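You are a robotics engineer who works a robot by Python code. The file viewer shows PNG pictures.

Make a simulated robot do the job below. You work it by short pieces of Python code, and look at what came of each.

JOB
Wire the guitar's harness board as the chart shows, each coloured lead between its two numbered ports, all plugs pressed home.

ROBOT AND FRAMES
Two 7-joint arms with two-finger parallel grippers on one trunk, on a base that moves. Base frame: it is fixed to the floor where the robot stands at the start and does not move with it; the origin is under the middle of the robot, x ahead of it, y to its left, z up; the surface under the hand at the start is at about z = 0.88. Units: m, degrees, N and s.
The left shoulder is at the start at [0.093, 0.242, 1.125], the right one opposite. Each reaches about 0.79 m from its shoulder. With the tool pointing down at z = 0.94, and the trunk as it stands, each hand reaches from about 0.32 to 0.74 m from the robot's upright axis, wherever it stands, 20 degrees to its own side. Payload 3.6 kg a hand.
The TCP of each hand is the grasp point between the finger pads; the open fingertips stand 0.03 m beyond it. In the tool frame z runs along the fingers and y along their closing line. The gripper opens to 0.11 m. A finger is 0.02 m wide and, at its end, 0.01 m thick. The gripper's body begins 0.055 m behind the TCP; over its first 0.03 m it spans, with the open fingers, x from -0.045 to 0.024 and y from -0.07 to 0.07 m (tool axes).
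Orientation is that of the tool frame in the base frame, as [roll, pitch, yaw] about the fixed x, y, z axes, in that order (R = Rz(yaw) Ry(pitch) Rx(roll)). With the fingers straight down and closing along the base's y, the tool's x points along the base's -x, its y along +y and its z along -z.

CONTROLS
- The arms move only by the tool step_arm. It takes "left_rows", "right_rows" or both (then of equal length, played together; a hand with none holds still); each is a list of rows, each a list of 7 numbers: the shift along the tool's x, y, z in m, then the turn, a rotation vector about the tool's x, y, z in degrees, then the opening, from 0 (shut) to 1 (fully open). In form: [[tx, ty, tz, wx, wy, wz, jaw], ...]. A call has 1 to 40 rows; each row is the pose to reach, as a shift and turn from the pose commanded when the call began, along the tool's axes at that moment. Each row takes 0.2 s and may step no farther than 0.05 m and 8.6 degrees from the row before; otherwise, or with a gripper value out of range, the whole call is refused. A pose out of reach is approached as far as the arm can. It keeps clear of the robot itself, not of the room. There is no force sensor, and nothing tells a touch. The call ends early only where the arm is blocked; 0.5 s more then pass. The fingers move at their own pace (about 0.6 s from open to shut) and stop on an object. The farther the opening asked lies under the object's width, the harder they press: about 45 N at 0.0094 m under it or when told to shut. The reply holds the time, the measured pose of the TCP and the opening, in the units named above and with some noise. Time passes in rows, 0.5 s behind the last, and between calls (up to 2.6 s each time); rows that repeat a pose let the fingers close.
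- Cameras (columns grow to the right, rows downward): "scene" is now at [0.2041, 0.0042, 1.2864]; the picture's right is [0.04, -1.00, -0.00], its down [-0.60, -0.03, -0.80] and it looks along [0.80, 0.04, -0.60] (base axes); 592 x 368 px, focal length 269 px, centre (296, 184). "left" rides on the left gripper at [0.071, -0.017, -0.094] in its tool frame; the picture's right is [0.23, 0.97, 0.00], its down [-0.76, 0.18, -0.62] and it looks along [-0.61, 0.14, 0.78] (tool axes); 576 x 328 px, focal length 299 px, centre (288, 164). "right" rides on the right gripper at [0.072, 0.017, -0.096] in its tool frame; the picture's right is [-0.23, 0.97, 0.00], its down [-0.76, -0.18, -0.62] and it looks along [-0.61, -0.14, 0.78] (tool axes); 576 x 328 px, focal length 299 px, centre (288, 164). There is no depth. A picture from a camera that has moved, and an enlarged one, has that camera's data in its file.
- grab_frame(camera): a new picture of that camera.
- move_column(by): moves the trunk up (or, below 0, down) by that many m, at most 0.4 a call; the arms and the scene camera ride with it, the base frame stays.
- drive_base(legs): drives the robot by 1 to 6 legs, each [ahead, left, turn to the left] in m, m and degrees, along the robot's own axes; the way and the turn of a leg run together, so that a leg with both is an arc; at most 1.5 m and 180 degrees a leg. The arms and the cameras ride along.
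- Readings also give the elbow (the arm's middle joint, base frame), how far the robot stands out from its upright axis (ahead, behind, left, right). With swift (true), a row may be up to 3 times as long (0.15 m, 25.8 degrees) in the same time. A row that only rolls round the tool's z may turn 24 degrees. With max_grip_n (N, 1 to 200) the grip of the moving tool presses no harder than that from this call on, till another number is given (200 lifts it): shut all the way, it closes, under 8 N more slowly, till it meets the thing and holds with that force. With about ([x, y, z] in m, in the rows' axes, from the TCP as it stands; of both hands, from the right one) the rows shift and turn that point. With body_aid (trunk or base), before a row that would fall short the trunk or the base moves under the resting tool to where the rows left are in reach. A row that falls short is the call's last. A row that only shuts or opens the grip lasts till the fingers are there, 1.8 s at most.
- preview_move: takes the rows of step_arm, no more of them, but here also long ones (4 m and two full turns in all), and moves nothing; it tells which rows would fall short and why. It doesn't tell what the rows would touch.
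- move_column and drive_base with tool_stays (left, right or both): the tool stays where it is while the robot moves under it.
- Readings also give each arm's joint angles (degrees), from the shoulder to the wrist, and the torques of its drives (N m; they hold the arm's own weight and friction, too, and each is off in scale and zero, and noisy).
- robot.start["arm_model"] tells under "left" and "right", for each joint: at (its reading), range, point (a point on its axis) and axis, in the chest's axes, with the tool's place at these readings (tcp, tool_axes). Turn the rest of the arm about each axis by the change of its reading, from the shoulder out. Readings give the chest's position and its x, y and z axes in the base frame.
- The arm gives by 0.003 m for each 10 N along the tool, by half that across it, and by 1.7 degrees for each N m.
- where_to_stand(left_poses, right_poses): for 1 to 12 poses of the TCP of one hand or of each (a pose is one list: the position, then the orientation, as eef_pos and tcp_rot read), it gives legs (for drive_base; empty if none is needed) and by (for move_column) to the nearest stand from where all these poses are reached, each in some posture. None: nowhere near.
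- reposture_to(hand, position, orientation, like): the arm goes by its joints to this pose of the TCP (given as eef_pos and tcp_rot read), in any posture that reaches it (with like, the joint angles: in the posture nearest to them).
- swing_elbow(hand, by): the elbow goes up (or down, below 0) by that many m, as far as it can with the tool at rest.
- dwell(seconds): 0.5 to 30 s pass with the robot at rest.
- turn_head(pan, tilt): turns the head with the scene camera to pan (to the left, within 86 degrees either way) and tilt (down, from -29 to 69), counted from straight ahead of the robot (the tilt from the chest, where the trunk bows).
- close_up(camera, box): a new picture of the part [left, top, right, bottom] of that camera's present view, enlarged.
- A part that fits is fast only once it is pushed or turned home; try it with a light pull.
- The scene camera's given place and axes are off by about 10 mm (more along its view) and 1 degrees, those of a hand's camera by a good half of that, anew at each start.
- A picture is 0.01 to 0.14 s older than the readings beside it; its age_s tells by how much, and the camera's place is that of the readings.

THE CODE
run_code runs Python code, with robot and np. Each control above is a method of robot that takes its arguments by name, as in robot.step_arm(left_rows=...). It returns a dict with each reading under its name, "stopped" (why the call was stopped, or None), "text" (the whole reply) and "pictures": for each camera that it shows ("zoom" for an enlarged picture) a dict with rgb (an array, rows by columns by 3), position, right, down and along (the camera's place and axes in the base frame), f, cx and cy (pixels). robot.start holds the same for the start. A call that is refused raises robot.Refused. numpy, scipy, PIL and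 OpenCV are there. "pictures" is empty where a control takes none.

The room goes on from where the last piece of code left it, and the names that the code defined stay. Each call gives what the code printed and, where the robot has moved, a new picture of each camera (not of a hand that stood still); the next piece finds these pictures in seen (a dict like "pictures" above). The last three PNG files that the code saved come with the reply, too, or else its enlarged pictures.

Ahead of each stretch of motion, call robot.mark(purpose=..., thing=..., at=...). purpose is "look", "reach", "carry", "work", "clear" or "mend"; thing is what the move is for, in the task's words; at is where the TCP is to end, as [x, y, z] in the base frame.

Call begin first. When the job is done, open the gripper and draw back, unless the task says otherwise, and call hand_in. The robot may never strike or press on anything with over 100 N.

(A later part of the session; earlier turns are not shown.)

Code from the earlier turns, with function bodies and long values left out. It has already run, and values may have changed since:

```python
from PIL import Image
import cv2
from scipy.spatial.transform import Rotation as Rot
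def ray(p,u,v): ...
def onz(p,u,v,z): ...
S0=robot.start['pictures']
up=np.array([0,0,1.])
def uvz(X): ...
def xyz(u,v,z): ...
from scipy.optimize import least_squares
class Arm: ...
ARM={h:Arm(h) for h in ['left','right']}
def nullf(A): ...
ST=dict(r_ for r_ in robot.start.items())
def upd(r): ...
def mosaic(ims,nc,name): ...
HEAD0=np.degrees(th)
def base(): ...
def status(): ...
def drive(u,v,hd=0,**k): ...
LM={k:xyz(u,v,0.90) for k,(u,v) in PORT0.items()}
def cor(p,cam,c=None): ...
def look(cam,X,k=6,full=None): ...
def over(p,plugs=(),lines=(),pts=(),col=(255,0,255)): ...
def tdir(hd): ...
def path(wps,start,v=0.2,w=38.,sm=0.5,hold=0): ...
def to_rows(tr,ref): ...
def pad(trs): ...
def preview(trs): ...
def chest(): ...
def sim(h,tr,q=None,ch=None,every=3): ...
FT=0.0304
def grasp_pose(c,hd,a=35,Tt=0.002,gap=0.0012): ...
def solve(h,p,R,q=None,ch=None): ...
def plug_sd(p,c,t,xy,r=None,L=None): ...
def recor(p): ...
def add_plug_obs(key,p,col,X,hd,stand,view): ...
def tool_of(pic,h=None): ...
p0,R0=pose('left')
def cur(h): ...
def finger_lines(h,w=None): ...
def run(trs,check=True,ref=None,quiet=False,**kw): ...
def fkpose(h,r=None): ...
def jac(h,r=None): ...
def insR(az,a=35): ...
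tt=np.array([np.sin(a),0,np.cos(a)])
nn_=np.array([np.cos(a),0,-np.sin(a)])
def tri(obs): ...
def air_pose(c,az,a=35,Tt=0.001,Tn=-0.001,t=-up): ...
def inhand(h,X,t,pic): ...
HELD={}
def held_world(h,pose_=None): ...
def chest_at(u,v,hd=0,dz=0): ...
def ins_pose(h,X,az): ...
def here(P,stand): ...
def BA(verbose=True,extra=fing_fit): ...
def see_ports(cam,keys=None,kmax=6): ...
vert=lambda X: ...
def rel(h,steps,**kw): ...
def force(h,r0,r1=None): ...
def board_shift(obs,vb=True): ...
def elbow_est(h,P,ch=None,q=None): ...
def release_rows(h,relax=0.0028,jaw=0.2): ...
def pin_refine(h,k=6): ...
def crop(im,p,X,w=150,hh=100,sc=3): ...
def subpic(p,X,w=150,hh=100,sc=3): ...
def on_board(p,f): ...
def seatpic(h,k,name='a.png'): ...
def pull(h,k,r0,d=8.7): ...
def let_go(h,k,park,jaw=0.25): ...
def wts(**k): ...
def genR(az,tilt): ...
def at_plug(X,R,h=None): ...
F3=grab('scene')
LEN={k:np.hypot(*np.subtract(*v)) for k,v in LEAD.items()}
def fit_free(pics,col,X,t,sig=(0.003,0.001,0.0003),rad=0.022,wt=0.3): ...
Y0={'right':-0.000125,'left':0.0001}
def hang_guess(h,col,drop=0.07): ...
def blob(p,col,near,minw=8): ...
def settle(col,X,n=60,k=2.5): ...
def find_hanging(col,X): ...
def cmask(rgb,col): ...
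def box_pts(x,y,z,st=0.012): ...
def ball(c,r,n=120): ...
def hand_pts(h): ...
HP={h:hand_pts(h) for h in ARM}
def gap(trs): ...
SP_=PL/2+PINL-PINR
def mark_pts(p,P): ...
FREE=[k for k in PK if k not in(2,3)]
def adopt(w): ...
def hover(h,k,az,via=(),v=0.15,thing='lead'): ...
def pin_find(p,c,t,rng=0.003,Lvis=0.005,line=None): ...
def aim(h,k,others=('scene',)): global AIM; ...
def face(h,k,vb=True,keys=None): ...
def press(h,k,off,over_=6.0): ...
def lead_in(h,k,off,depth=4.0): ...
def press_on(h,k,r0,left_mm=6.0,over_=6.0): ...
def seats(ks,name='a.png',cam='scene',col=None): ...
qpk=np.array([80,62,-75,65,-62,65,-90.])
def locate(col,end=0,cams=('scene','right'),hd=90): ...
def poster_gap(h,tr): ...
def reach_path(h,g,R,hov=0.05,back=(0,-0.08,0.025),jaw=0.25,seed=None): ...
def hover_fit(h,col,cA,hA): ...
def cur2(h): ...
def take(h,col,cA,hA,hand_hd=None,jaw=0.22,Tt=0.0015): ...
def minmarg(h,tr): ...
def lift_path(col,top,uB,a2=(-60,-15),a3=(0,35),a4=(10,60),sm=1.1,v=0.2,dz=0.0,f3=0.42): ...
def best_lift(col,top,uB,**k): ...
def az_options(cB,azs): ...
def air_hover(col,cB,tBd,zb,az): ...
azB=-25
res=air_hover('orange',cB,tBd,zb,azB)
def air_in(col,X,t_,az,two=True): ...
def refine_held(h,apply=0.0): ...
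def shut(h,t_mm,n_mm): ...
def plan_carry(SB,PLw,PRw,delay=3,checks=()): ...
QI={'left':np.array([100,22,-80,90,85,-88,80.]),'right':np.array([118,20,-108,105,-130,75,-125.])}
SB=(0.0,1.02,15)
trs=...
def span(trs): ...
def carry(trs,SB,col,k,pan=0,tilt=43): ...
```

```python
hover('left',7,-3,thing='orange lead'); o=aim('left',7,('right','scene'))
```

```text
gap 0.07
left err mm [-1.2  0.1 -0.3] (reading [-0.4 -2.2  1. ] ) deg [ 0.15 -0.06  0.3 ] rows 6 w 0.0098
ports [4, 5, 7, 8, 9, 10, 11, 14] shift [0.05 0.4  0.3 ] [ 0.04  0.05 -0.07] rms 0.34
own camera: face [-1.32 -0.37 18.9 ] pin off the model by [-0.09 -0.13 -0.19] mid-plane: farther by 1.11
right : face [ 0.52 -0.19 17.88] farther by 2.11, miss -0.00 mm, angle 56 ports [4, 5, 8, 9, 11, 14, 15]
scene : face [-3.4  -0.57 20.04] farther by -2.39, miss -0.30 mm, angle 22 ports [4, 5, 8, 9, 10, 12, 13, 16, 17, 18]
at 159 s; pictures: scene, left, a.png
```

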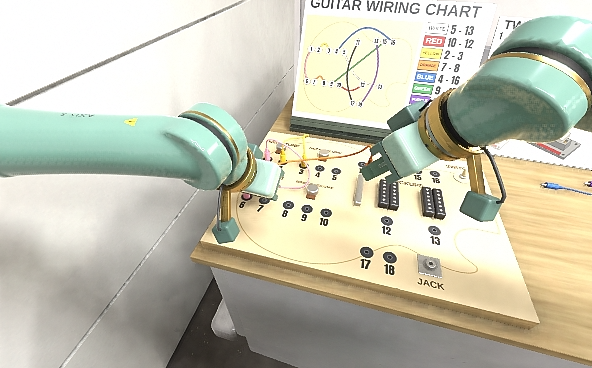

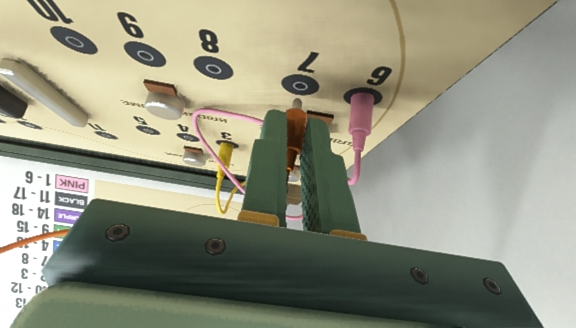

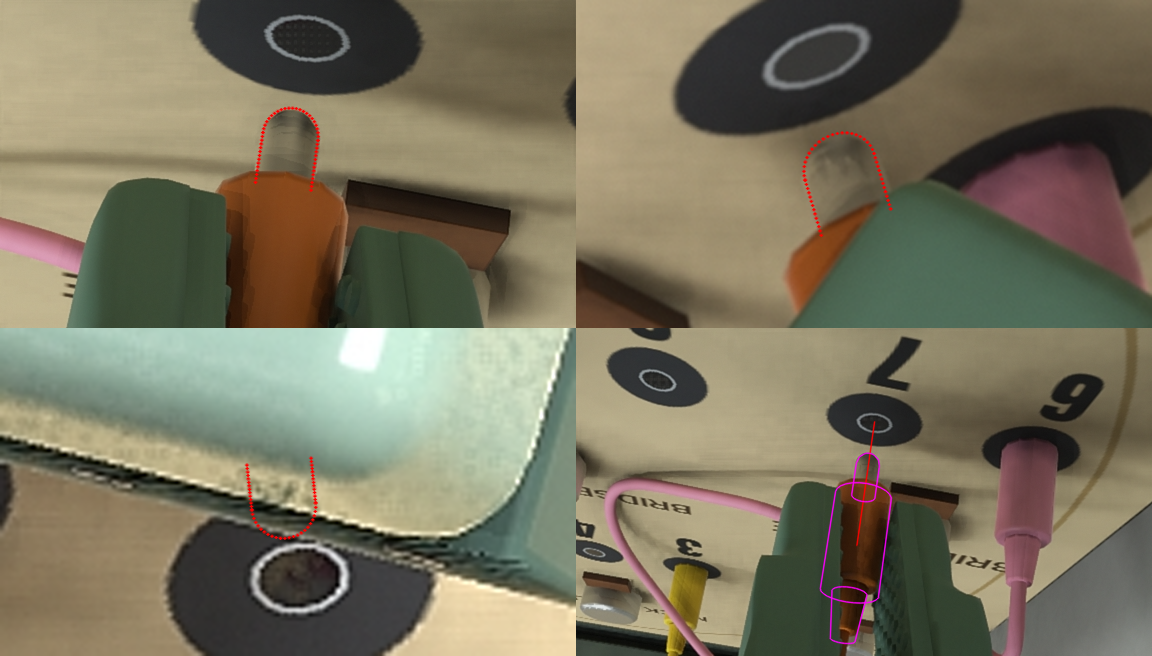

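```python
def plug_in(h,k,w,staged=False):
    off=adopt(w); print('offset',off.round(2))
    if staged:
        r0,fc=lead_in(h,k,off)
        if fc[2]>8.6: print('NOT ENTERED'); seatpic(h,k); return False
        fc=press_on(h,k,r0,(fc[2]+6)/2)
    else: r0,fc=press(h,k,off)
    global R0; R0=r0
    if fc[2]>1.8: print('NOT HOME'); seatpic(h,k); return False
    c,t=held_world(h); za=look(h,c+t*0.008,4)
    fc2=pull(h,k,r0,9.2); zb=look(h,c+t*0.008,4); mosaic([za['rgb'],zb['rgb']],2,'a.png')
    return fc2[2]-fc[2]<0.8
ok=plug_in('left',7,{'right':2,'mid':1}); print(ok)
park=(xyz(0.55,1.30,1.13),insR(-5,40)); print(elbow_est('left',park),gap({'left':[park],'right':[ins_pose('right',LM[8]+0.02*up,15)]}))
if ok: FREE.remove(7); let_go('left',7,park,0.3); status()
```

```text
held t,n,y [-1.65 -1.65  0.19]
offset [ 0.23 -0.22 18.04]
pressed: face [-0.79  0.3   1.01] force [  0.9  -1.3 -14.4] w 0.0098
pulled: face [-0.71  0.31  1.03] force [1.5 0.2 5.4]
True
(array([109.,  37., -72., 101., 102., -99.,  73.]), 43, np.float64(0.0), array([0.24, 1.5 , 1.17])) [0.08]
left err mm [ 0.6 -1.  -2.2] (reading [ 0.1 -2.5 -2.3] ) deg [0.23 0.43 0.19] rows 10 w 0.0321
t 164.7 base uv [0.0045 1.0146] hd 14.7 out [0.637, 0.28, 0.479, 0.522] chest [0.0724 1.0354 1.1304] pitch 11.7
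  left [0.5501 1.2975 1.1277] z [ 0.64 -0.06 -0.77] w 0.0321 q [119.0, 38.5, -85.5, 100.5, 104.3, -87.5, 71.0] elbow [0.23 1.5  1.21]
  right [0.517  1.0255 1.0369] z [ 0.38  0.44 -0.82] w 0.0103 q [118.6, 48.8, -96.0, 125.1, -123.3, 75.0, -154.0] elbow [0.42 0.66 1.19]
at 165 s; pictures: scene, left, a.png
```

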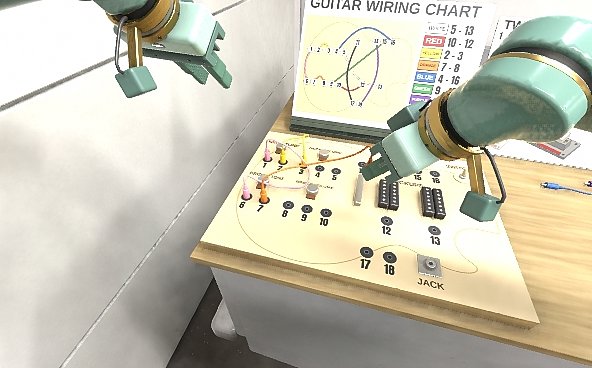

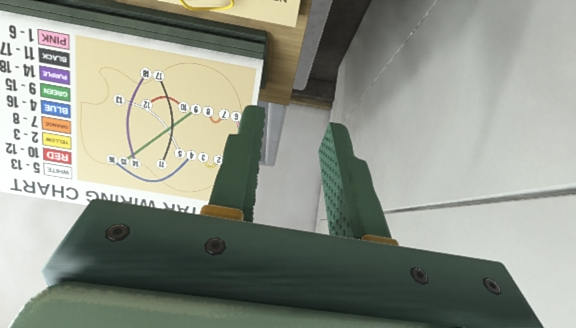

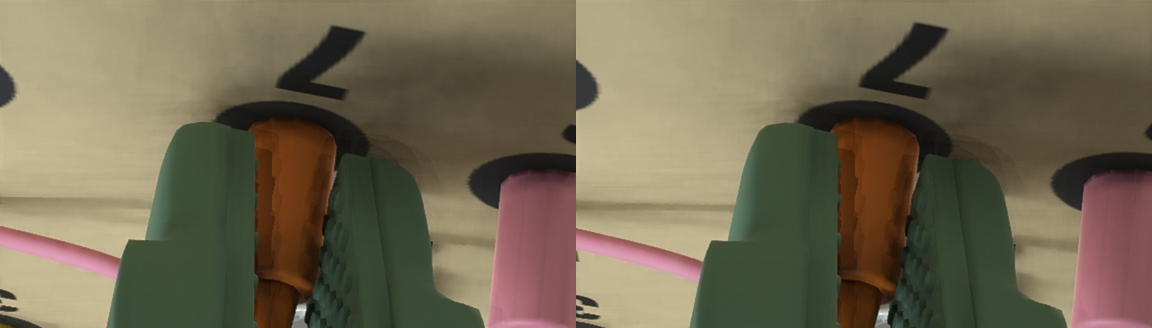

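```python
seats([7,6],'b.png')
hover('right',8,14,via=[ins_pose('right',xyz(0.565,1.165,0.965),22)],thing='orange lead'); o=aim('right',8,('scene',))
```

```text
gap 0.06
right err mm [ 0.5  0.9 -0. ] (reading [-1.   1.2  1.1] ) deg [-0.06 -0.11  0.08] rows 10 w 0.0103
ports [5, 9, 10, 11, 14, 15] shift [ 1.18 -0.93 -0.49] [0.11 0.06 0.07] rms 0.37
own camera: face [-0.59  1.71 20.11] pin off the model by [-0.05  0.1  -0.08] mid-plane: farther by 0.91
scene : face [ 2.58  2.11 18.42] farther by 3.61, miss -0.50 mm, angle 20 ports [9, 10, 12, 13, 14, 15, 16, 17, 18]
at 167 s; pictures: scene, right, b.png, a.png
```

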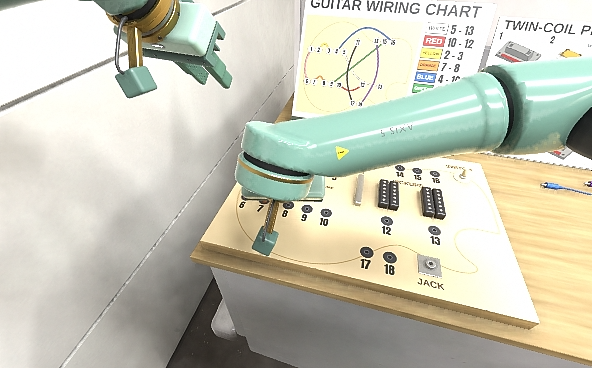

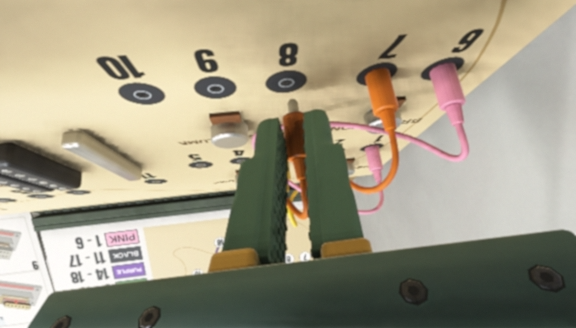

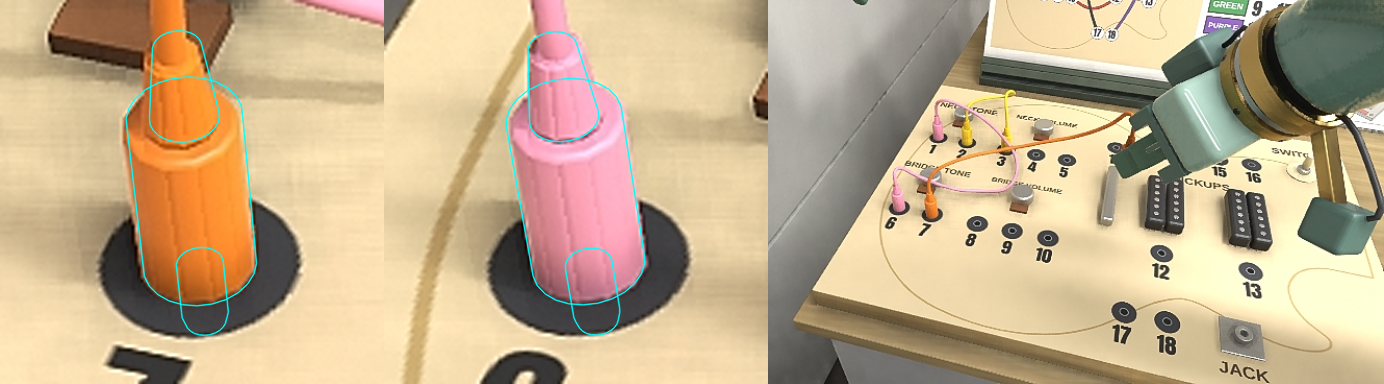

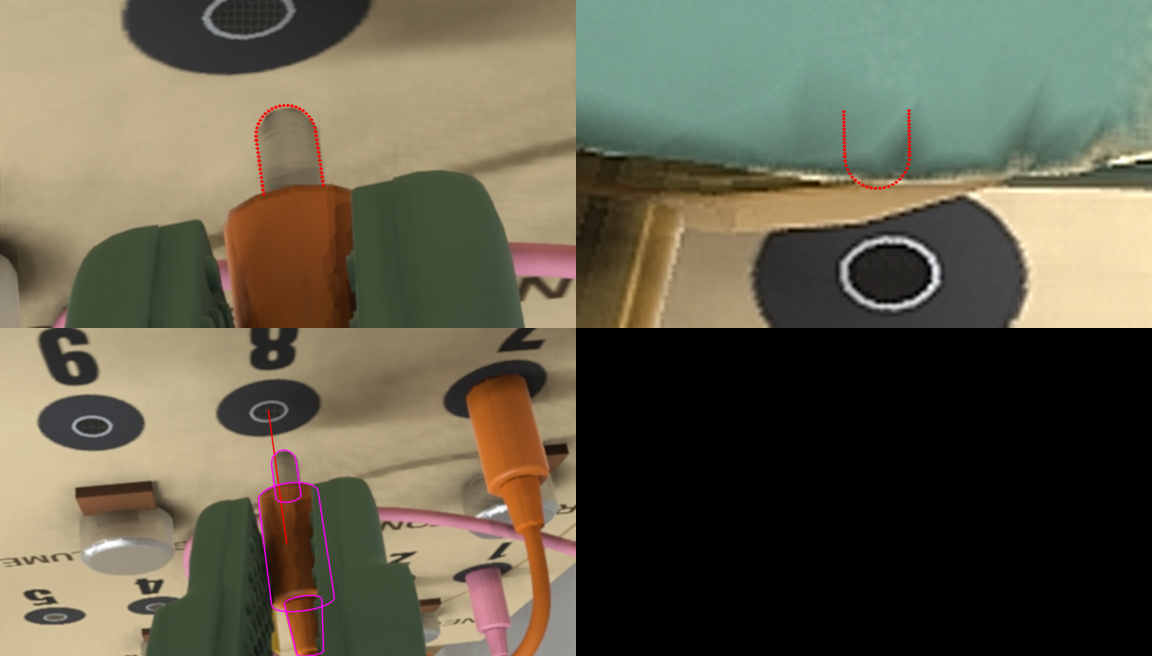

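```python
ok=plug_in('right',8,{'mid':3,'own':1},staged=True); print(ok)
if ok:
    FREE.remove(8); let_go('right',8,(xyz(0.51,1.02,1.07),insR(20))); seats([7,8],'b.png')
```

```text
held t,n,y [-1.2  -4.72 -0.1 ]
offset [ 0.01  1.78 19.79]
led in: face [ 0.17 -0.07  7.61] (aim z 6.0) force [ 1.  -0.7 -4.6]
pressed: face [ 0.25 -0.11  0.23] force [ -1.3  -1.4 -15.8] w 0.0103
pulled: face [-0.04 -0.01  0.4 ] force [ 0.7 -3.7  3.4]
True
right err mm [0.4 0.1 1. ] (reading [0.4 1.1 2.2] ) deg [-0.02 -0.4  -0.11] rows 9 w 0.0272
at 173 s; pictures: scene, right, a.png, b.png
```

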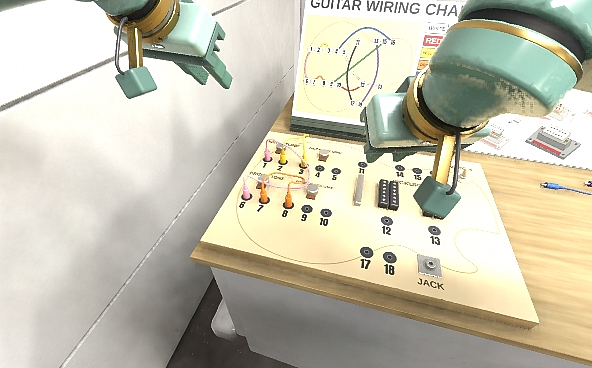

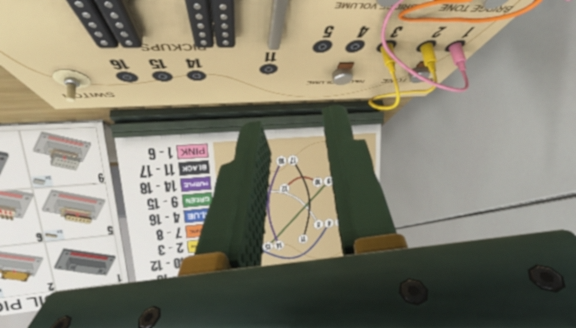

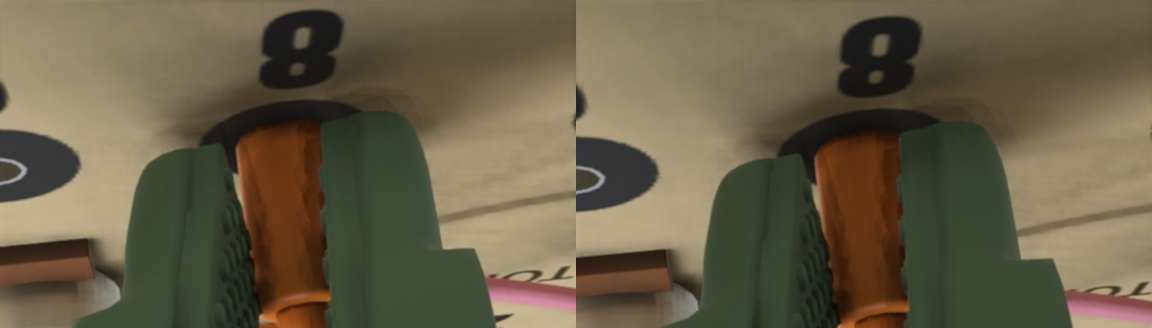

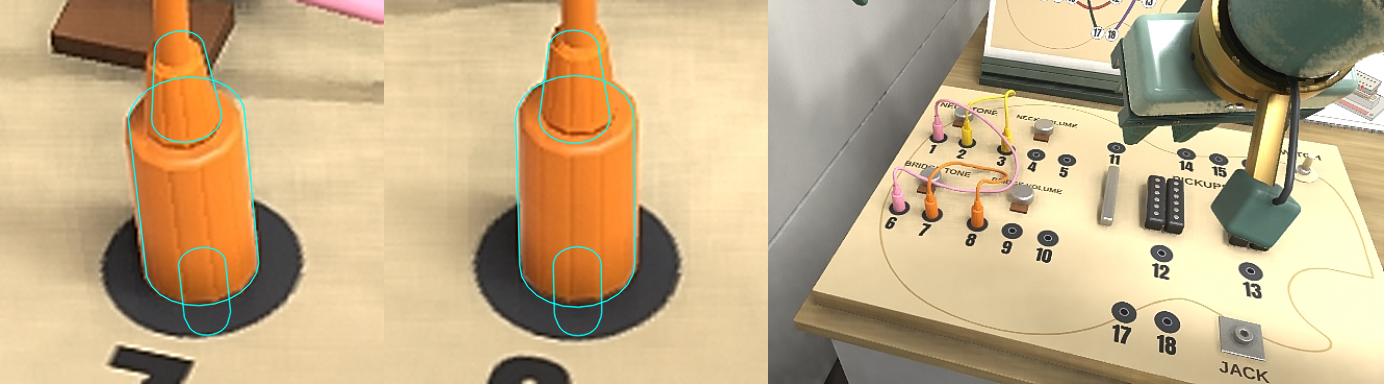

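```python
for SP in [(0.135,0.12,60),(0.135,0.13,65),(0.14,0.14,62)]:
    for hd in [84,80]:
        print(SP,hd,elbow_est('right',grasp_pose(xyz(0.993,0.215,0.883),hd),chest_at(*SP),qpk))
print(wts(right=[grasp_pose(xyz(0.993,0.215,0.883),80)]))
F3c=recor(F3); S0c=cor(S0['scene'],'scene')
mosaic([cv2.resize(np.asarray(F3c['rgb'])[:250,330:592].astype('uint8'),None,fx=2.2,fy=2.2),cv2.resize(np.asarray(S0c['rgb'])[:250,330:592].astype('uint8'),None,fx=2.2,fy=2.2)],2,'a.png')
```

```text
(0.135, 0.12, 60) 84 (array([  70.,   71.,  -70.,   20.,  -53.,   87., -118.]), 18, np.float64(0.0), array([0.69, 0.03, 1.07]))
(0.135, 0.12, 60) 80 (array([  62.,   79.,  -65.,   36.,  -45.,   73., -108.]), 34, np.float64(0.0), array([ 0.68, -0.  ,  1.08]))
(0.135, 0.13, 65) 84 (array([  63.,   78.,  -75.,   18.,  -39.,   90., -124.]), 16, np.float64(0.0), array([0.69, 0.06, 1.07]))
(0.135, 0.13, 65) 80 (array([  54.,   86.,  -73.,   35.,  -27.,   74., -116.]), 33, np.float64(0.0), array([0.69, 0.02, 1.1 ]))
(0.14, 0.14, 62) 84 (array([  62.,   79.,  -69.,   26.,  -43.,   85., -120.]), 24, np.float64(0.0), array([0.69, 0.03, 1.08]))
(0.14, 0.14, 62) 80 (array([  55.,   85.,  -68.,   39.,  -33.,   72., -113.]), 37, np.float64(0.0), array([0.69, 0.01, 1.09]))
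[ 0.141  0.198 44.7   -0.1  ]
at 173 s; pictures: scene, a.png
```

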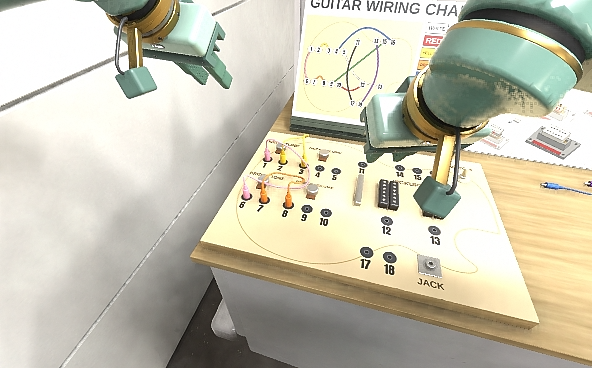

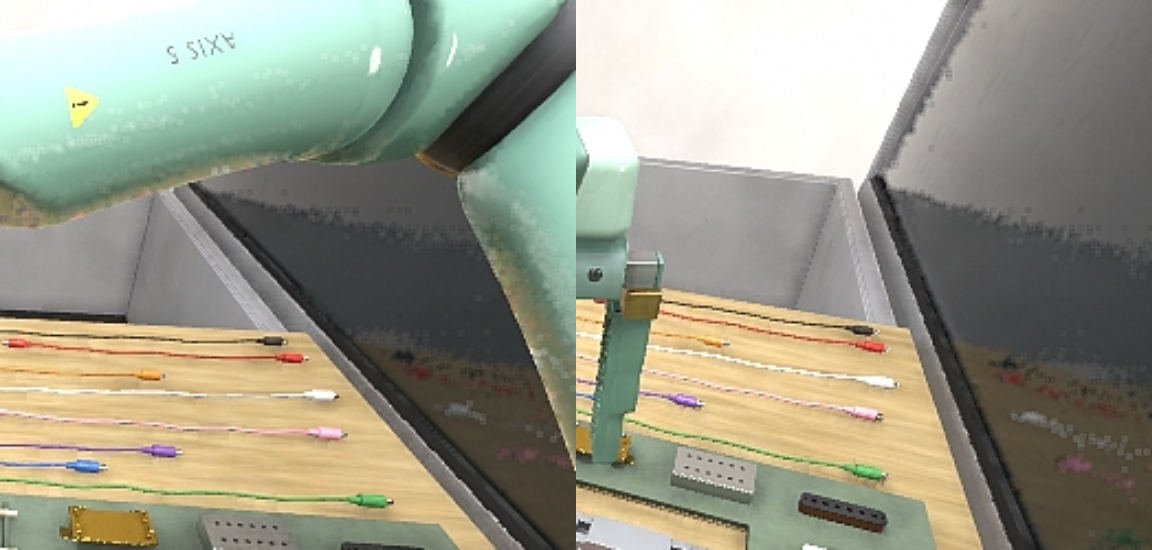

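```python
SP=(0.135,0.14,62)
robot.mark(purpose='reach',thing='red lead',at=list(grasp_pose(xyz(0.993,0.215,0.883),82)[0]))
drive(*SP); upd(robot.turn_head(pan=-38,tilt=34)); status()
o=locate('red')
cA,hA=o[0]
for hd in [hA-6,hA-8,hA-10,hA-12]:
    g,R=grasp_pose(cA,hd,gap=0.0015); print(round(hd,1),elbow_est('right',(g,R),q=qpk))
```

```text
t 180.0 base uv [0.1305 0.1418] hd 61.8 out [0.637, 0.286, 0.479, 0.484] chest [0.1641 0.209  1.1299] pitch 11.7
  left [0.2972 0.7369 1.1277] z [ 0.48  0.42 -0.77] w 0.0321 q [118.9, 38.5, -85.5, 100.5, 104.2, -87.4, 71.0] elbow [-0.08  0.64  1.21]
  right [0.4735 0.5197 1.0724] z [ 0.23  0.53 -0.82] w 0.0272 q [130.7, 39.6, -101.0, 125.9, -130.5, 93.1, -124.6] elbow [0.65 0.23 1.25]
scene [0.9916 0.2127 0.8825] 88.8
82.8 (array([  63.,   78.,  -70.,   24.,  -44.,   86., -120.]), 22, np.float64(0.0), array([0.69, 0.04, 1.08]))
80.8 (array([  59.,   82.,  -69.,   32.,  -38.,   78., -116.]), 30, np.float64(0.0), array([0.68, 0.02, 1.08]))
78.8 (array([  55.,   84.,  -68.,   38.,  -33.,   72., -113.]), 36, np.float64(0.0), array([0.68, 0.01, 1.09]))
76.8 (array([  55.,   87.,  -70.,   42.,  -29.,   67., -110.]), 40, np.float64(0.0), array([0.68, 0.  , 1.1 ]))
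at 180 s; pictures: scene, right, left, a.png
```

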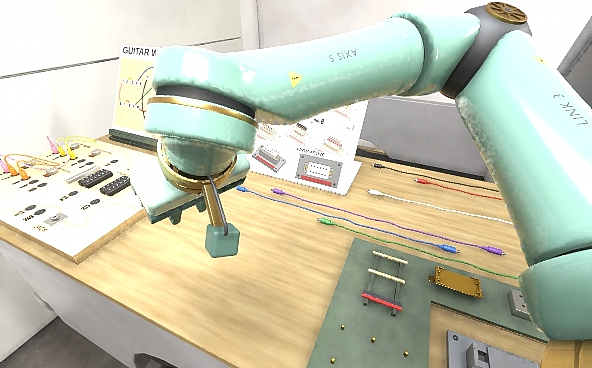

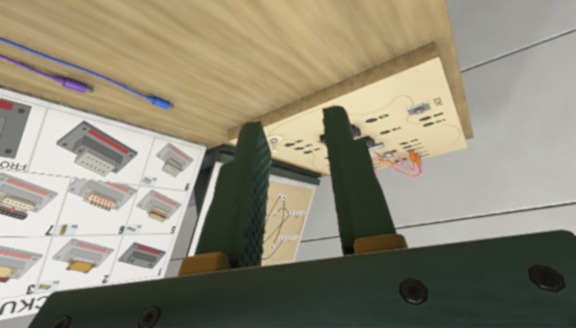

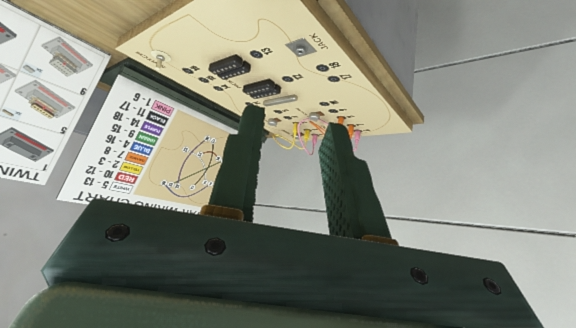

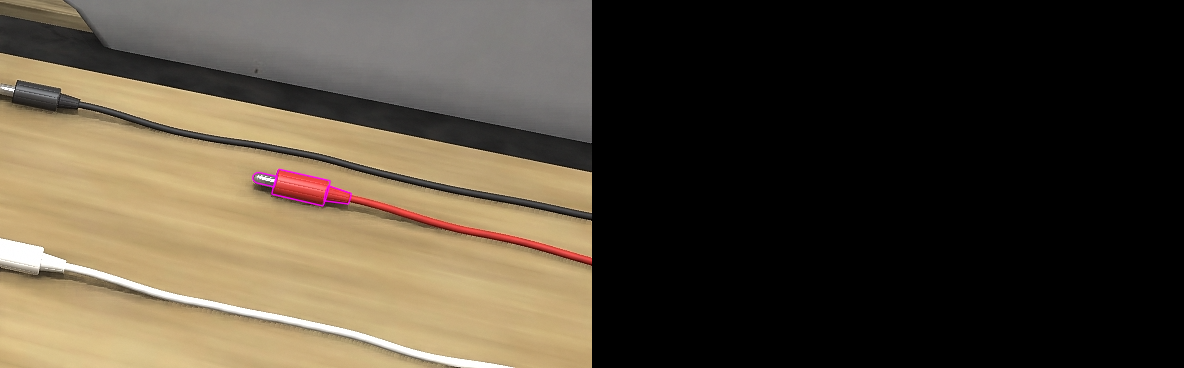

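```python
def approach(col,cA,hA,hand_hd,backs=((0,0,0),(-0.03,-0.03,0.01),(-0.08,-0.06,0.03),(-0.12,-0.06,0.04),(-0.16,-0.06,0.04)),need=0.035,jaw=0.25,hov=0.05):
    g,R=grasp_pose(cA,hand_hd,gap=0.0015); end=poster_gap('right',[(g+hov*up,R,0)])[0]
    for back in backs:
        tr=reach_path('right',g,R,back=back,seed=qpk,jaw=jaw,hov=hov); pg=poster_gap('right',tr); low=min((HP['right']@t[1].T+t[0])[:,2].min() for t in tr)
        print(back,len(tr),'poster',pg.min(),'lowest',round(low,3))
        if pg.min()>=min(need,end-0.001): break
    else: print('no clear path'); return
    print('hands',gap({'right':tr}).min())
    robot.mark(purpose='reach',thing=col+' lead, left plug',at=list(g))
    if run({'right':tr}): status(); return hover_fit('right',col,cA,hA)
res=approach('red',cA,hA,78)
```

```text
right goal q [  60.   90.  -66.   45.  -40.   71. -104.] margin 43 err 0.0
(0, 0, 0) 26 poster 0.0 lowest 0.895
right goal q [  67.  101.  -79.   59.  -31.   65. -105.] margin 46 err 0.0
(-0.03, -0.03, 0.01) 27 poster 0.015 lowest 0.896
right goal q [  73.  113.  -86.   77.  -30.   60. -102.] margin 34 err 0.0
(-0.08, -0.06, 0.03) 29 poster 0.058 lowest 0.91
hands 0.15
right err mm [-3.1 -0.5  3. ] (reading [-2.2 -0.9  2.1] ) deg [-0.21 -0.06 -0.17] rows 29 w 0.0272
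t 186.2 base uv [0.1305 0.1417] hd 61.8 out [0.637, 0.286, 0.478, 0.829] chest [0.1648 0.2088 1.129 ] pitch 11.8
  left [0.2974 0.7367 1.1278] z [ 0.48  0.42 -0.77] w 0.0321 q [119.1, 38.5, -85.4, 100.5, 104.4, -87.6, 71.1] elbow [-0.08  0.64  1.2 ]
  right [0.9846 0.1894 0.9553] z [ 0.17  0.8  -0.58] w 0.0272 q [91.5, 91.1, -96.1, 46.7, -42.0, 70.7, -103.0] elbow [ 0.67 -0.01  1.12]
[0.9911 0.2141 0.8825] 90.34737499665806
at 186 s; pictures: scene, right, a.png
```

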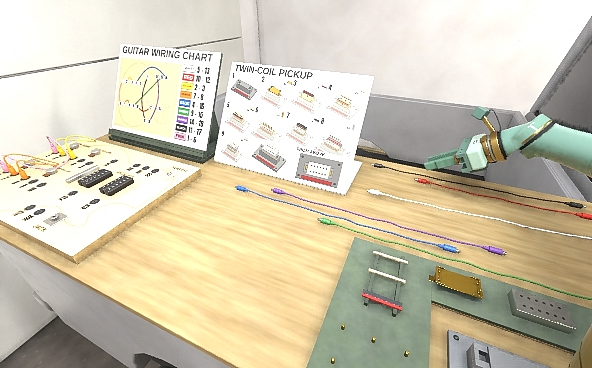

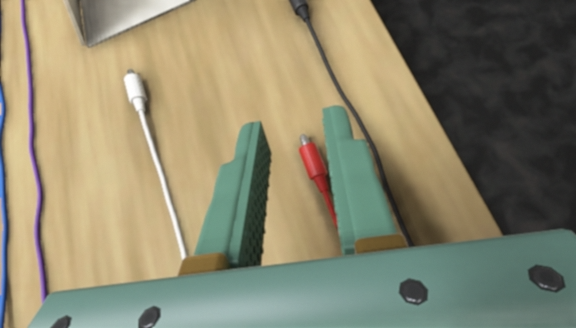

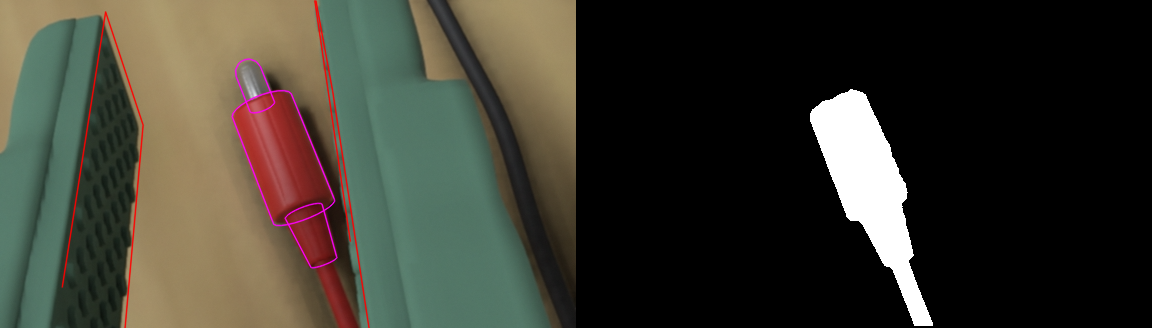

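```python
cA,hA=res
take('right','red',cA+xyz(0.001,0,0),hA,hand_hd=78.5,jaw=0.24)
```

```text
right err mm [2.8 1.3 2.3] (reading [1.1 0.2 0.8] ) deg [-0.18  0.33  0.12] rows 7 w 0.0102
force [-2.  -3.8 -0.1]
at 188 s; pictures: scene, right, a.png
```

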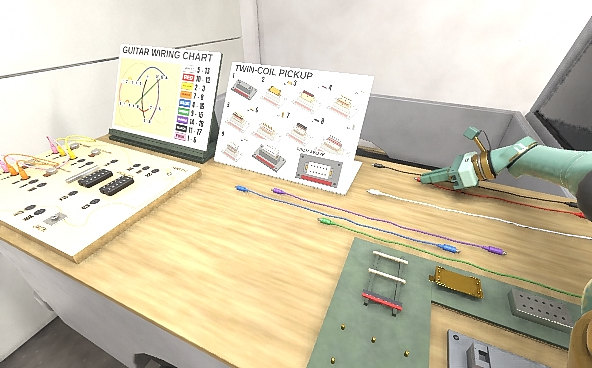

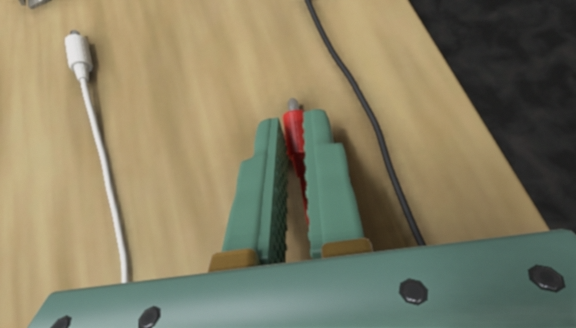

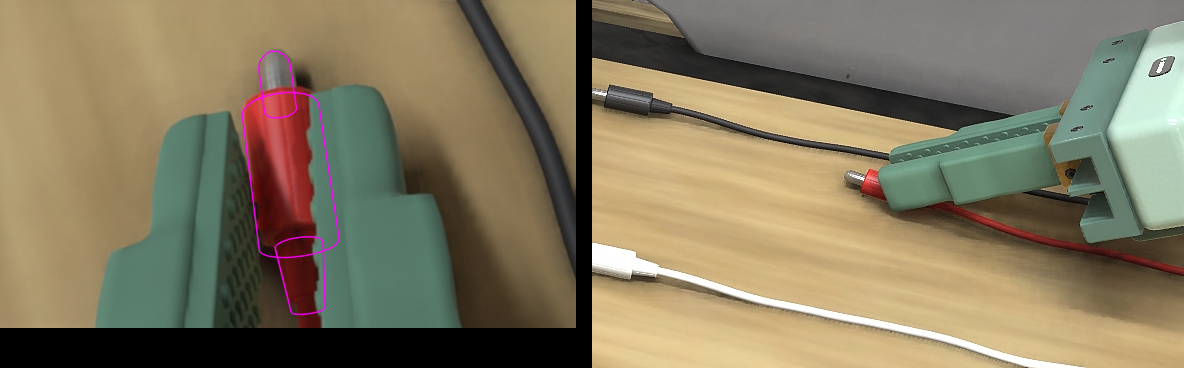

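```python
def elbow_track(h,tr):
    cp,cr=chest(); q=np.array(ST[h+'_joint angles']); A=ARM[h]; E=[]
    for p,R,j in tr:
        q,e=A.ik(cr.T@(p-cp),cr.T@R,q,it=16,null=nullf(A),margin=0.5); E.append(uvz(cr@A.fk(q,True)[2][3]+cp))
    return np.array(E)
tr=best_lift('red',(0.52,0.58),0.90,f3=0.25); E=elbow_track('right',tr); print('elbow v min',E[:,1].min()); print(preview({'right':tr})); sim('right',tr,every=4)
```

```text
[(-190, ((-45, 5), (20, 55), (10, 60)), 42), (-191, ((-45, 5), (20, 55), (0, 68)), 42), (-219, ((-30, 0), (35, 50), (0, 68)), 43)]
poster 0.149 hands 0.19
elbow v min -0.12212638661547136
right hand would fall short: row 17, 18, 19, 20, 21, 22, 23, 24, 25, 26, 27, 28, 29, 30, 31, 32 (row 17: joint 1, 5 at its end (1 is at the shoulder); short by 0.006 m and 2.0 degrees; another posture of the arm reaches the last pose; with body_aid the robot looks for a place from which the rows are in reach)
0 [  77.   85.  -93.   38.  -28.   72. -113.] m 36.0 e 0.0 elbow [0.68 0.01 1.1 ]
4 [  81.   86.  -76.   39.  -62.   83. -108.] m 37.0 e 0.0 elbow [0.68 0.01 1.11]
8 [ 111.   76.  -79.   27. -119.  116. -131.] m 25.0 e 0.0 elbow [0.69 0.06 1.15]
12 [ 137.   69. -114.   30. -134.  128. -153.] m 19.0 e 0.0 elbow [0.69 0.09 1.2 ]
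16 [ 163.   80. -124.   65. -160.  136. -164.] m 4.0 e 0.0 elbow [0.68 0.01 1.19]
17 [ 170.   84. -126.   73. -164.  139. -170.] m 0.0 e 0.0183 elbow [ 0.68 -0.    1.17]
18 [ 170.   87. -121.   80. -164.  145. -172.] m 0.0 e 0.0632 elbow [ 0.67 -0.01  1.16]
19 [ 170.   88. -132.   86. -164.  164. -172.] m 0.0 e 0.1825 elbow [ 0.67 -0.01  1.15]
20 [ 170.   89. -118.   89. -164.  164. -172.] m 0.0 e 0.1779 elbow [ 0.67 -0.01  1.15]
21 [ 167.   90. -102.   91. -164.  164. -172.] m 0.0 e 0.1834 elbow [ 0.67 -0.02  1.15]
22 [ 132.   92.  -65.   96. -164.  164. -172.] m 0.0 e 0.1895 elbow [ 0.67 -0.03  1.14]
23 [  90.  108.  -38.  104. -144.  110. -172.] m 0.0 e 0.017 elbow [ 0.62 -0.1   1.16]
24 [  82.  114.  -34.  108. -132.   99. -171.] m 1.0 e 0.0 elbow [ 0.6  -0.11  1.19]
28 [  64.  121.  -18.  122. -115.   81. -156.] m 16.0 e 0.0 elbow [ 0.58 -0.11  1.24]
32 [  30.  119.   19.  128. -114.   78. -141.] m 16.0 e 0.0 elbow [ 0.61 -0.04  1.29]
36 [  -4.  130.   52.  123. -116.   72. -130.] m 17.0 e 0.0 elbow [0.62 0.08 1.33]
40 [ -22.  138.   69.  115. -121.   73. -130.] m 9.0 e 0.0 elbow [0.62 0.15 1.33]
41 [ -23.  138.   71.  115. -121.   74. -131.] m 9.0 e 0.0 elbow [0.62 0.16 1.33]
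at 188 s; pictures: scene
```

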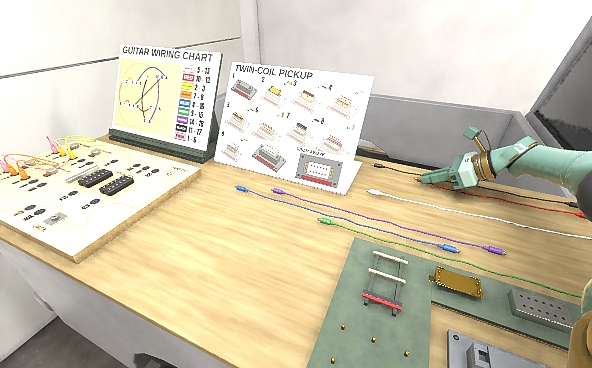

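```python
def soft_way(h,pts,R1,qseed,n=10,ch=None,q0=None,start=None,jaw=0.,ease=1.0,c=None,vb=True):
    """the held point follows the polyline pts; the attitude follows a joint-space sweep to R1"""
    cp,cr=ch or chest(); A=ARM[h]; q0=np.array(ST[h+'_joint angles']) if q0 is None else q0; s0=start or cur(h); c=HELD[h][0] if c is None else c
    P=np.array([s0[0]+s0[1]@c]+list(pts)); L=np.r_[0,np.cumsum(np.linalg.norm(np.diff(P,axis=0),axis=1))]; L/=L[-1]
    q1,e,m=solve(h,P[-1]-R1@c,R1,qseed,(cp,cr))
    if vb: print('top q',q1.round(0),round(m),round(e,4))
    ss=np.unique(np.r_[np.linspace(0,1,n+1)[1:],L[1:]].round(3)); out=[]; q=q0.copy()
    for s in ss:
        X=np.array([np.interp(s,L,P[:,k]) for k in range(3)]); qr=q0+(s**ease)*(q1-q0)
        def res(x):
            p,R=A.fk(x); return np.r_[(cr@(p+R@c)+cp-X)/0.0005,(x-qr)/np.array([25,25,25,30,12,12,12]),3*np.exp(-A.marg(x)/8)]
        q=least_squares(res,q,max_nfev=30).x; R=cr@A.fk(q)[1]; R=Rot.from_matrix(R).as_matrix() if s<1 else R1
        out.append((X-R@c,R,jaw))
    return out
qtop=np.array([145,40,-88,112,-133,97,-138.])
s=cur('right'); c,t=held_world('right'); a=uvz(c); w0=(s[0]+0.035*up,s[1],0.); q0=solve('right',*w0[:2])[0]
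pts=[xyz(0.96,0.17,1.07),xyz(0.88,0.19,1.225),xyz(0.53,0.58,1.25)]
for a4 in [(10,60),(0,62),(-10,65)]:
    wp=[w0]+soft_way('right',pts,genR(62+a4[0],a4[1]),qtop,q0=q0,start=w0)
    tr=path(wp,s,v=0.2,w=40,sm=1.1); print(a4,len(tr),minmarg('right',tr),preview({'right':tr})[:150],poster_gap('right',tr).min(),elbow_track('right',tr)[:,1].min())
print(np.array([np.r_[uvz(held_world('right',t)[0]),uvz(t[1][:,2]),uvz(t[1][:,0])] for t in tr]).round(2)[::3])
```

```text
top q [ 141.   45.  -91.  114. -132.   88. -141.] 29 0.0
(10, 60) 31 26.138664380616987 every row is in reach 0.162 -0.11015153036668275
top q [ 145.   40.  -96.  115. -140.   96. -131.] 24 0.0
(0, 62) 31 23.931817694122827 every row is in reach 0.162 -0.10787393562405391
top q [ 150.   33. -103.  114. -145.  103. -122.] 19 0.0
(-10, 65) 32 19.191959934544883 every row is in reach 0.162 -0.10587598529644789
[[ 0.99  0.22  0.89  0.17  0.81 -0.57  0.11  0.56  0.82]
 [ 0.99  0.21  0.94  0.17  0.82 -0.55  0.05  0.55  0.83]
 [ 0.96  0.18  1.04  0.17  0.86 -0.48 -0.15  0.51  0.85]
 [ 0.92  0.18  1.14  0.17  0.91 -0.38 -0.43  0.41  0.8 ]
 [ 0.87  0.21  1.21  0.12  0.93 -0.34 -0.7   0.32  0.63]
 [ 0.8   0.28  1.23  0.07  0.89 -0.44 -0.9   0.25  0.35]
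 [ 0.73  0.35  1.24  0.1   0.81 -0.57 -0.99  0.12  0.01]
 [ 0.67  0.42  1.24  0.21  0.74 -0.64 -0.94 -0.03 -0.35]
 [ 0.62  0.48  1.24  0.37  0.7  -0.62 -0.74 -0.18 -0.65]
 [ 0.56  0.55  1.25  0.5   0.7  -0.51 -0.45 -0.29 -0.84]
 [ 0.53  0.58  1.25  0.55  0.71 -0.43 -0.28 -0.33 -0.9 ]]
at 188 s; pictures: scene
```

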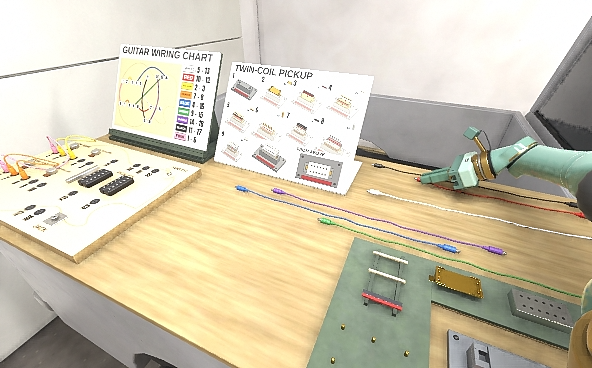

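```python
def do_lift(col,pts,a4=(10,60),v=0.2,ease=1.0,go=True):
    s=cur('right'); w0=(s[0]+0.035*up,s[1],0.); q0=solve('right',*w0[:2])[0]; hd=base()[1]-HEAD0
    wp=[w0]+soft_way('right',pts,genR(hd+a4[0],a4[1]),qtop,q0=q0,start=w0,ease=ease); tr=path(wp,s,v=v,w=40,sm=1.1)
    pv=preview({'right':tr}); pg=poster_gap('right',tr).min(); gp=gap({'right':tr}).min(); ev=elbow_track('right',tr)[:,1].min()
    print(len(tr),'margin',round(minmarg('right',tr)),pv[:200],'poster',pg,'hands',gp,'elbow v',ev.round(2))
    if not go or 'fall short' in pv or gp<0.02 or ev<-0.13 or pg<min(0.025,poster_gap('right',[s])[0]-0.002): return None
    robot.mark(purpose='carry',thing=col+' lead',at=list(tr[-1][0]))
    if run({'right':tr}):
        X=hang_guess('right',col,0.078)-0.015*tdir(hd+a4[0]); res=find_hanging(col,X); Image.fromarray(over(res[2],[res[:2]])).save('a.png'); return res
res=do_lift('red',pts)
```

```text
top q [ 141.   45.  -91.  114. -133.   89. -141.] 29 0.0
31 margin 26 every row is in reach poster 0.162 hands 0.19 elbow v -0.11
right err mm [-0.  -1.4 -1.8] (reading [ 0.1 -1.4 -0.8] ) deg [-0.42  0.35  0.01] rows 31 w 0.0102
12 [[381. 379. 378. 376. 375. 374. 373. 372. 372. 372. 372. 372.]
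 [183. 183. 183. 184. 183. 184. 184. 183. 183. 183. 184. 183.]]
hanging at [0.5738 0.5624 0.9482] [-0.0051 -0.0569 -0.9984]
at 197 s; pictures: scene, right, a.png
```

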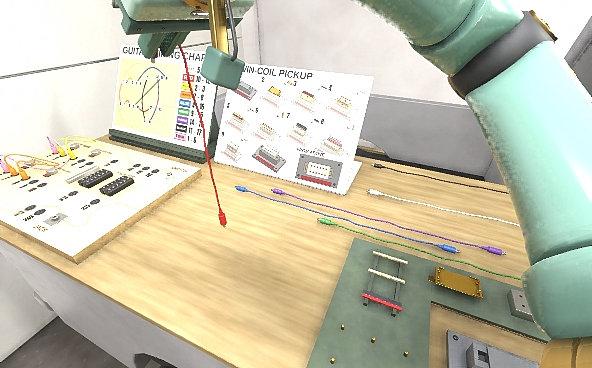

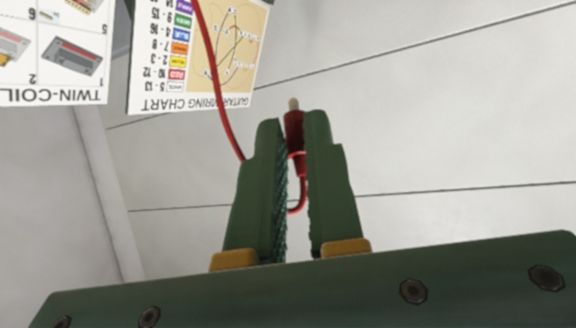

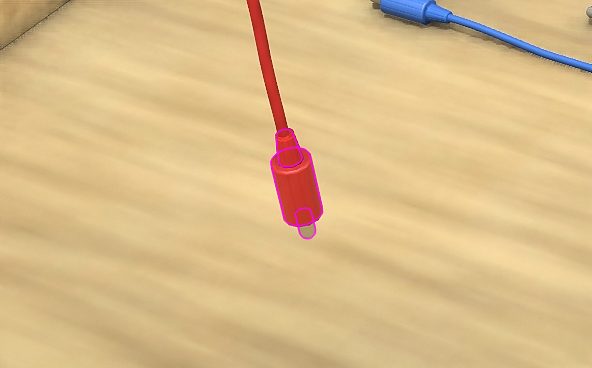

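```python
cB,tBd,zb=res; az_options(cB,[20,5,-10])
azB=0; res=air_hover('red',cB,tBd,zb,azB)
```

```text
20 (array([100.,  -9., -88.,  69.,  87., -75.,  62.]), 14, np.float64(0.0), array([0.17, 0.57, 1.12])) gap 0.06 0.06 ok
5 (array([ 99.,  -7., -86.,  67.,  95., -70.,  38.]), 16, np.float64(0.0), array([0.16, 0.58, 1.12])) gap 0.06 0.06 ok
-10 (array([ 98.,  -7., -84.,  60., 107., -69.,  13.]), 16, np.float64(0.0), array([0.16, 0.58, 1.11])) gap 0.06 0.06 ok
gap 0.09
left err mm [ 1.6 -0.2 -0.4] (reading [ 1.2 -1.4  0.5] ) deg [-0.03  0.17  0.05] rows 11 w 0.0409
left camera [0.5624 0.5525 0.9622] [ 0.0237 -0.0024 -0.9997]
with scene [0.5633 0.5526 0.9618] [ 0.046  -0.0027 -0.9989]
at 199 s; pictures: scene, left, a.png
```

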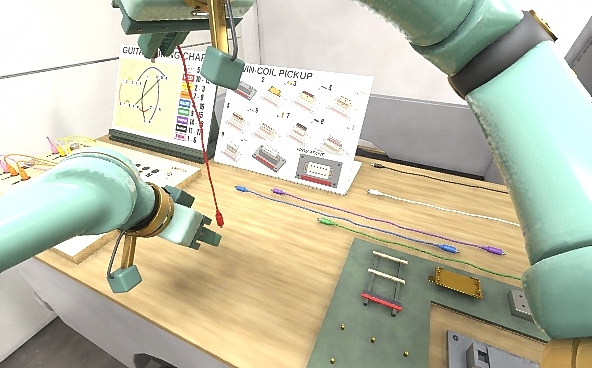

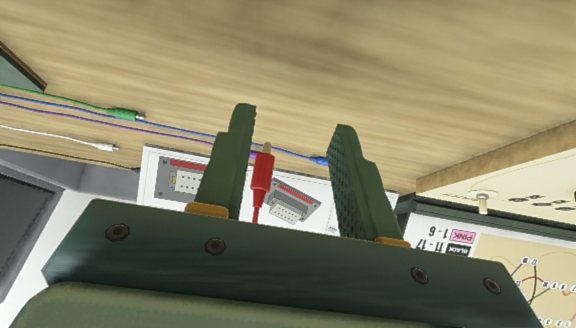

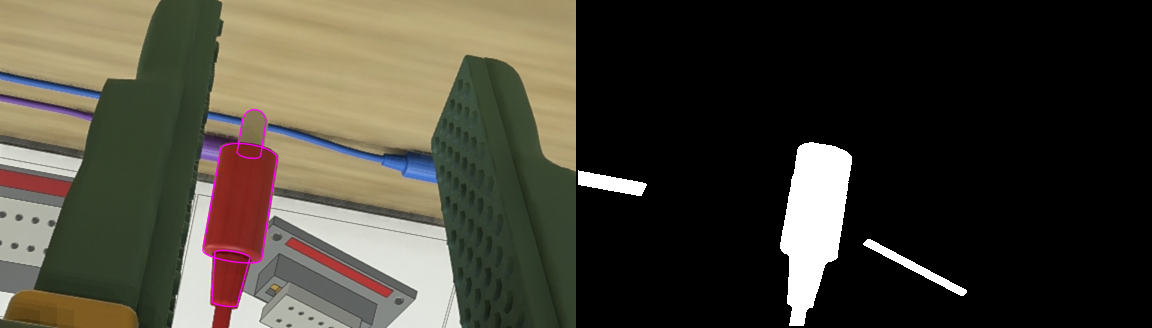

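```python
def find_hanging(col,X):
    z,b=settle(col,X); X=onz(z,*b,X[2]); zb=look('scene',X,6); c,t=fit_free([zb],col,X,-up,wt=2); o=zb['position']; c2=o+(c-o)*(X[2]-o[2])/(c[2]-o[2])
    print('hanging: by size',uvz(c),'by lead length',uvz(c2),uvz(t)); return 0.3*c+0.7*c2,t,zb
hc=air_in('red',res[2],res[3],azB)
```

```text
two views [0.5565 0.5524 0.9645] [ 0.0651  0.0187 -0.9977]
gap 0.06
left err mm [-0.4  0.9  2. ] (reading [-0.4  0.5  2.2] ) deg [-0.15 -0.06  0.16] rows 5 w 0.0298
left plug centre from fingertip t,n,y mm [ 1.8 -6.7 -0.5] a 32.5 side 0.0
at 201 s; pictures: scene, left, a.png
```

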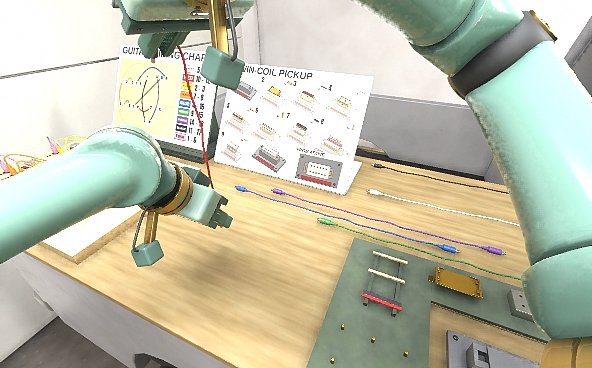

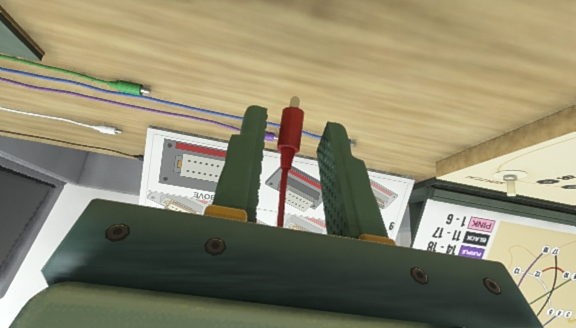

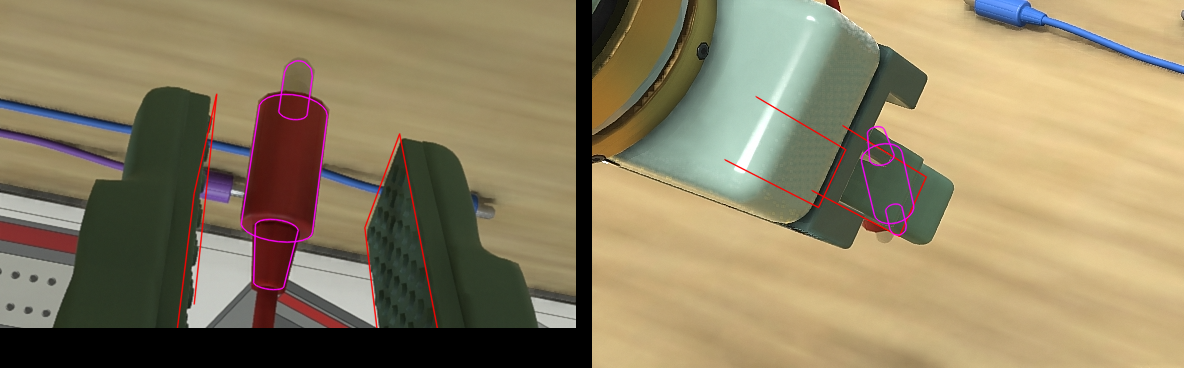

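```python
shut('left',-0.3,-1.7)
mosaic([refine_held('left',0.7),refine_held('right',0.7)],2,'a.png')
SB=(0.0,0.96,8)
trs=plan_carry(SB,ins_pose('left',LM[10]+0.11*up,-5),ins_pose('right',xyz(0.535,0.915,1.03),45),checks=[('left',ins_pose('left',LM[10],-5)),('right',ins_pose('right',LM[12],10))])
print(span(trs))
if span(trs).max()<span(trs)[0]+0.006 and gap(trs).min()>0.025: carry(trs,SB,'red',10,pan=0)
```

```text
w 0.0106
left mid-plane asks -0.9 mm farther; held t,n,y [-0.52 -1.13  0.13]
right mid-plane asks 5.2 mm farther; held t,n,y [ 0.72 -7.45  0.03]
left (array([ 108.,   30.,  -83.,  116.,   99., -105.,  106.]), 28, np.float64(0.0), array([0.32, 1.38, 1.16]))
right (array([ 134.,   50., -109.,  123., -109.,   66., -158.]), 14, np.float64(0.0), array([0.35, 0.55, 1.24]))
left (array([  91.,   30.,  -85.,  118.,   79., -101.,  106.]), 26, np.float64(0.0), array([0.32, 1.38, 1.08]))
right (array([ 123.,   18., -119.,  117., -142.,   80.,  -96.]), 22, np.float64(0.0), array([0.42, 0.71, 1.22]))
now at [0.3196 0.635  1.0454] [0.4866 0.5224 1.0666]
[0.06 0.06 0.06 0.07 0.06 0.07 0.07 0.07 0.08 0.08 0.08 0.08] every row is in reach
[0.28  0.275 0.269 0.259 0.24  0.215 0.195 0.185 0.183 0.185 0.185 0.183]
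left err mm [ 0.1 -1.  -1.3] (reading [-0.4 -0.9  0.4] ) deg [ 0.13  0.2  -0.15] rows 12 w 0.0106
right err mm [-0.7 -1.3 -0.6] (reading [-0.8 -0.6 -0.1] ) deg [-0.07  0.18  0.19] rows 12 w 0.0102
t 211.4 base uv [-0.0029  0.9534] hd 8.8 out [0.551, 0.285, 0.433, 0.531] chest [0.0714 0.966  1.1306] pitch 11.8
  left [0.5049 1.0957 1.0442] z [ 0.57 -0.05 -0.82] w 0.0106 q [119.4, 30.0, -95.3, 116.3, 98.7, -91.6, 104.5] elbow [0.3  1.38 1.21]
  right [0.515  0.8947 1.0673] z [ 0.4   0.41 -0.82] w 0.0102 q [109.6, 50.6, -79.5, 123.1, -123.4, 87.1, -166.8] elbow [0.37 0.54 1.16]
at 211 s; pictures: scene, right, left, a.png
```

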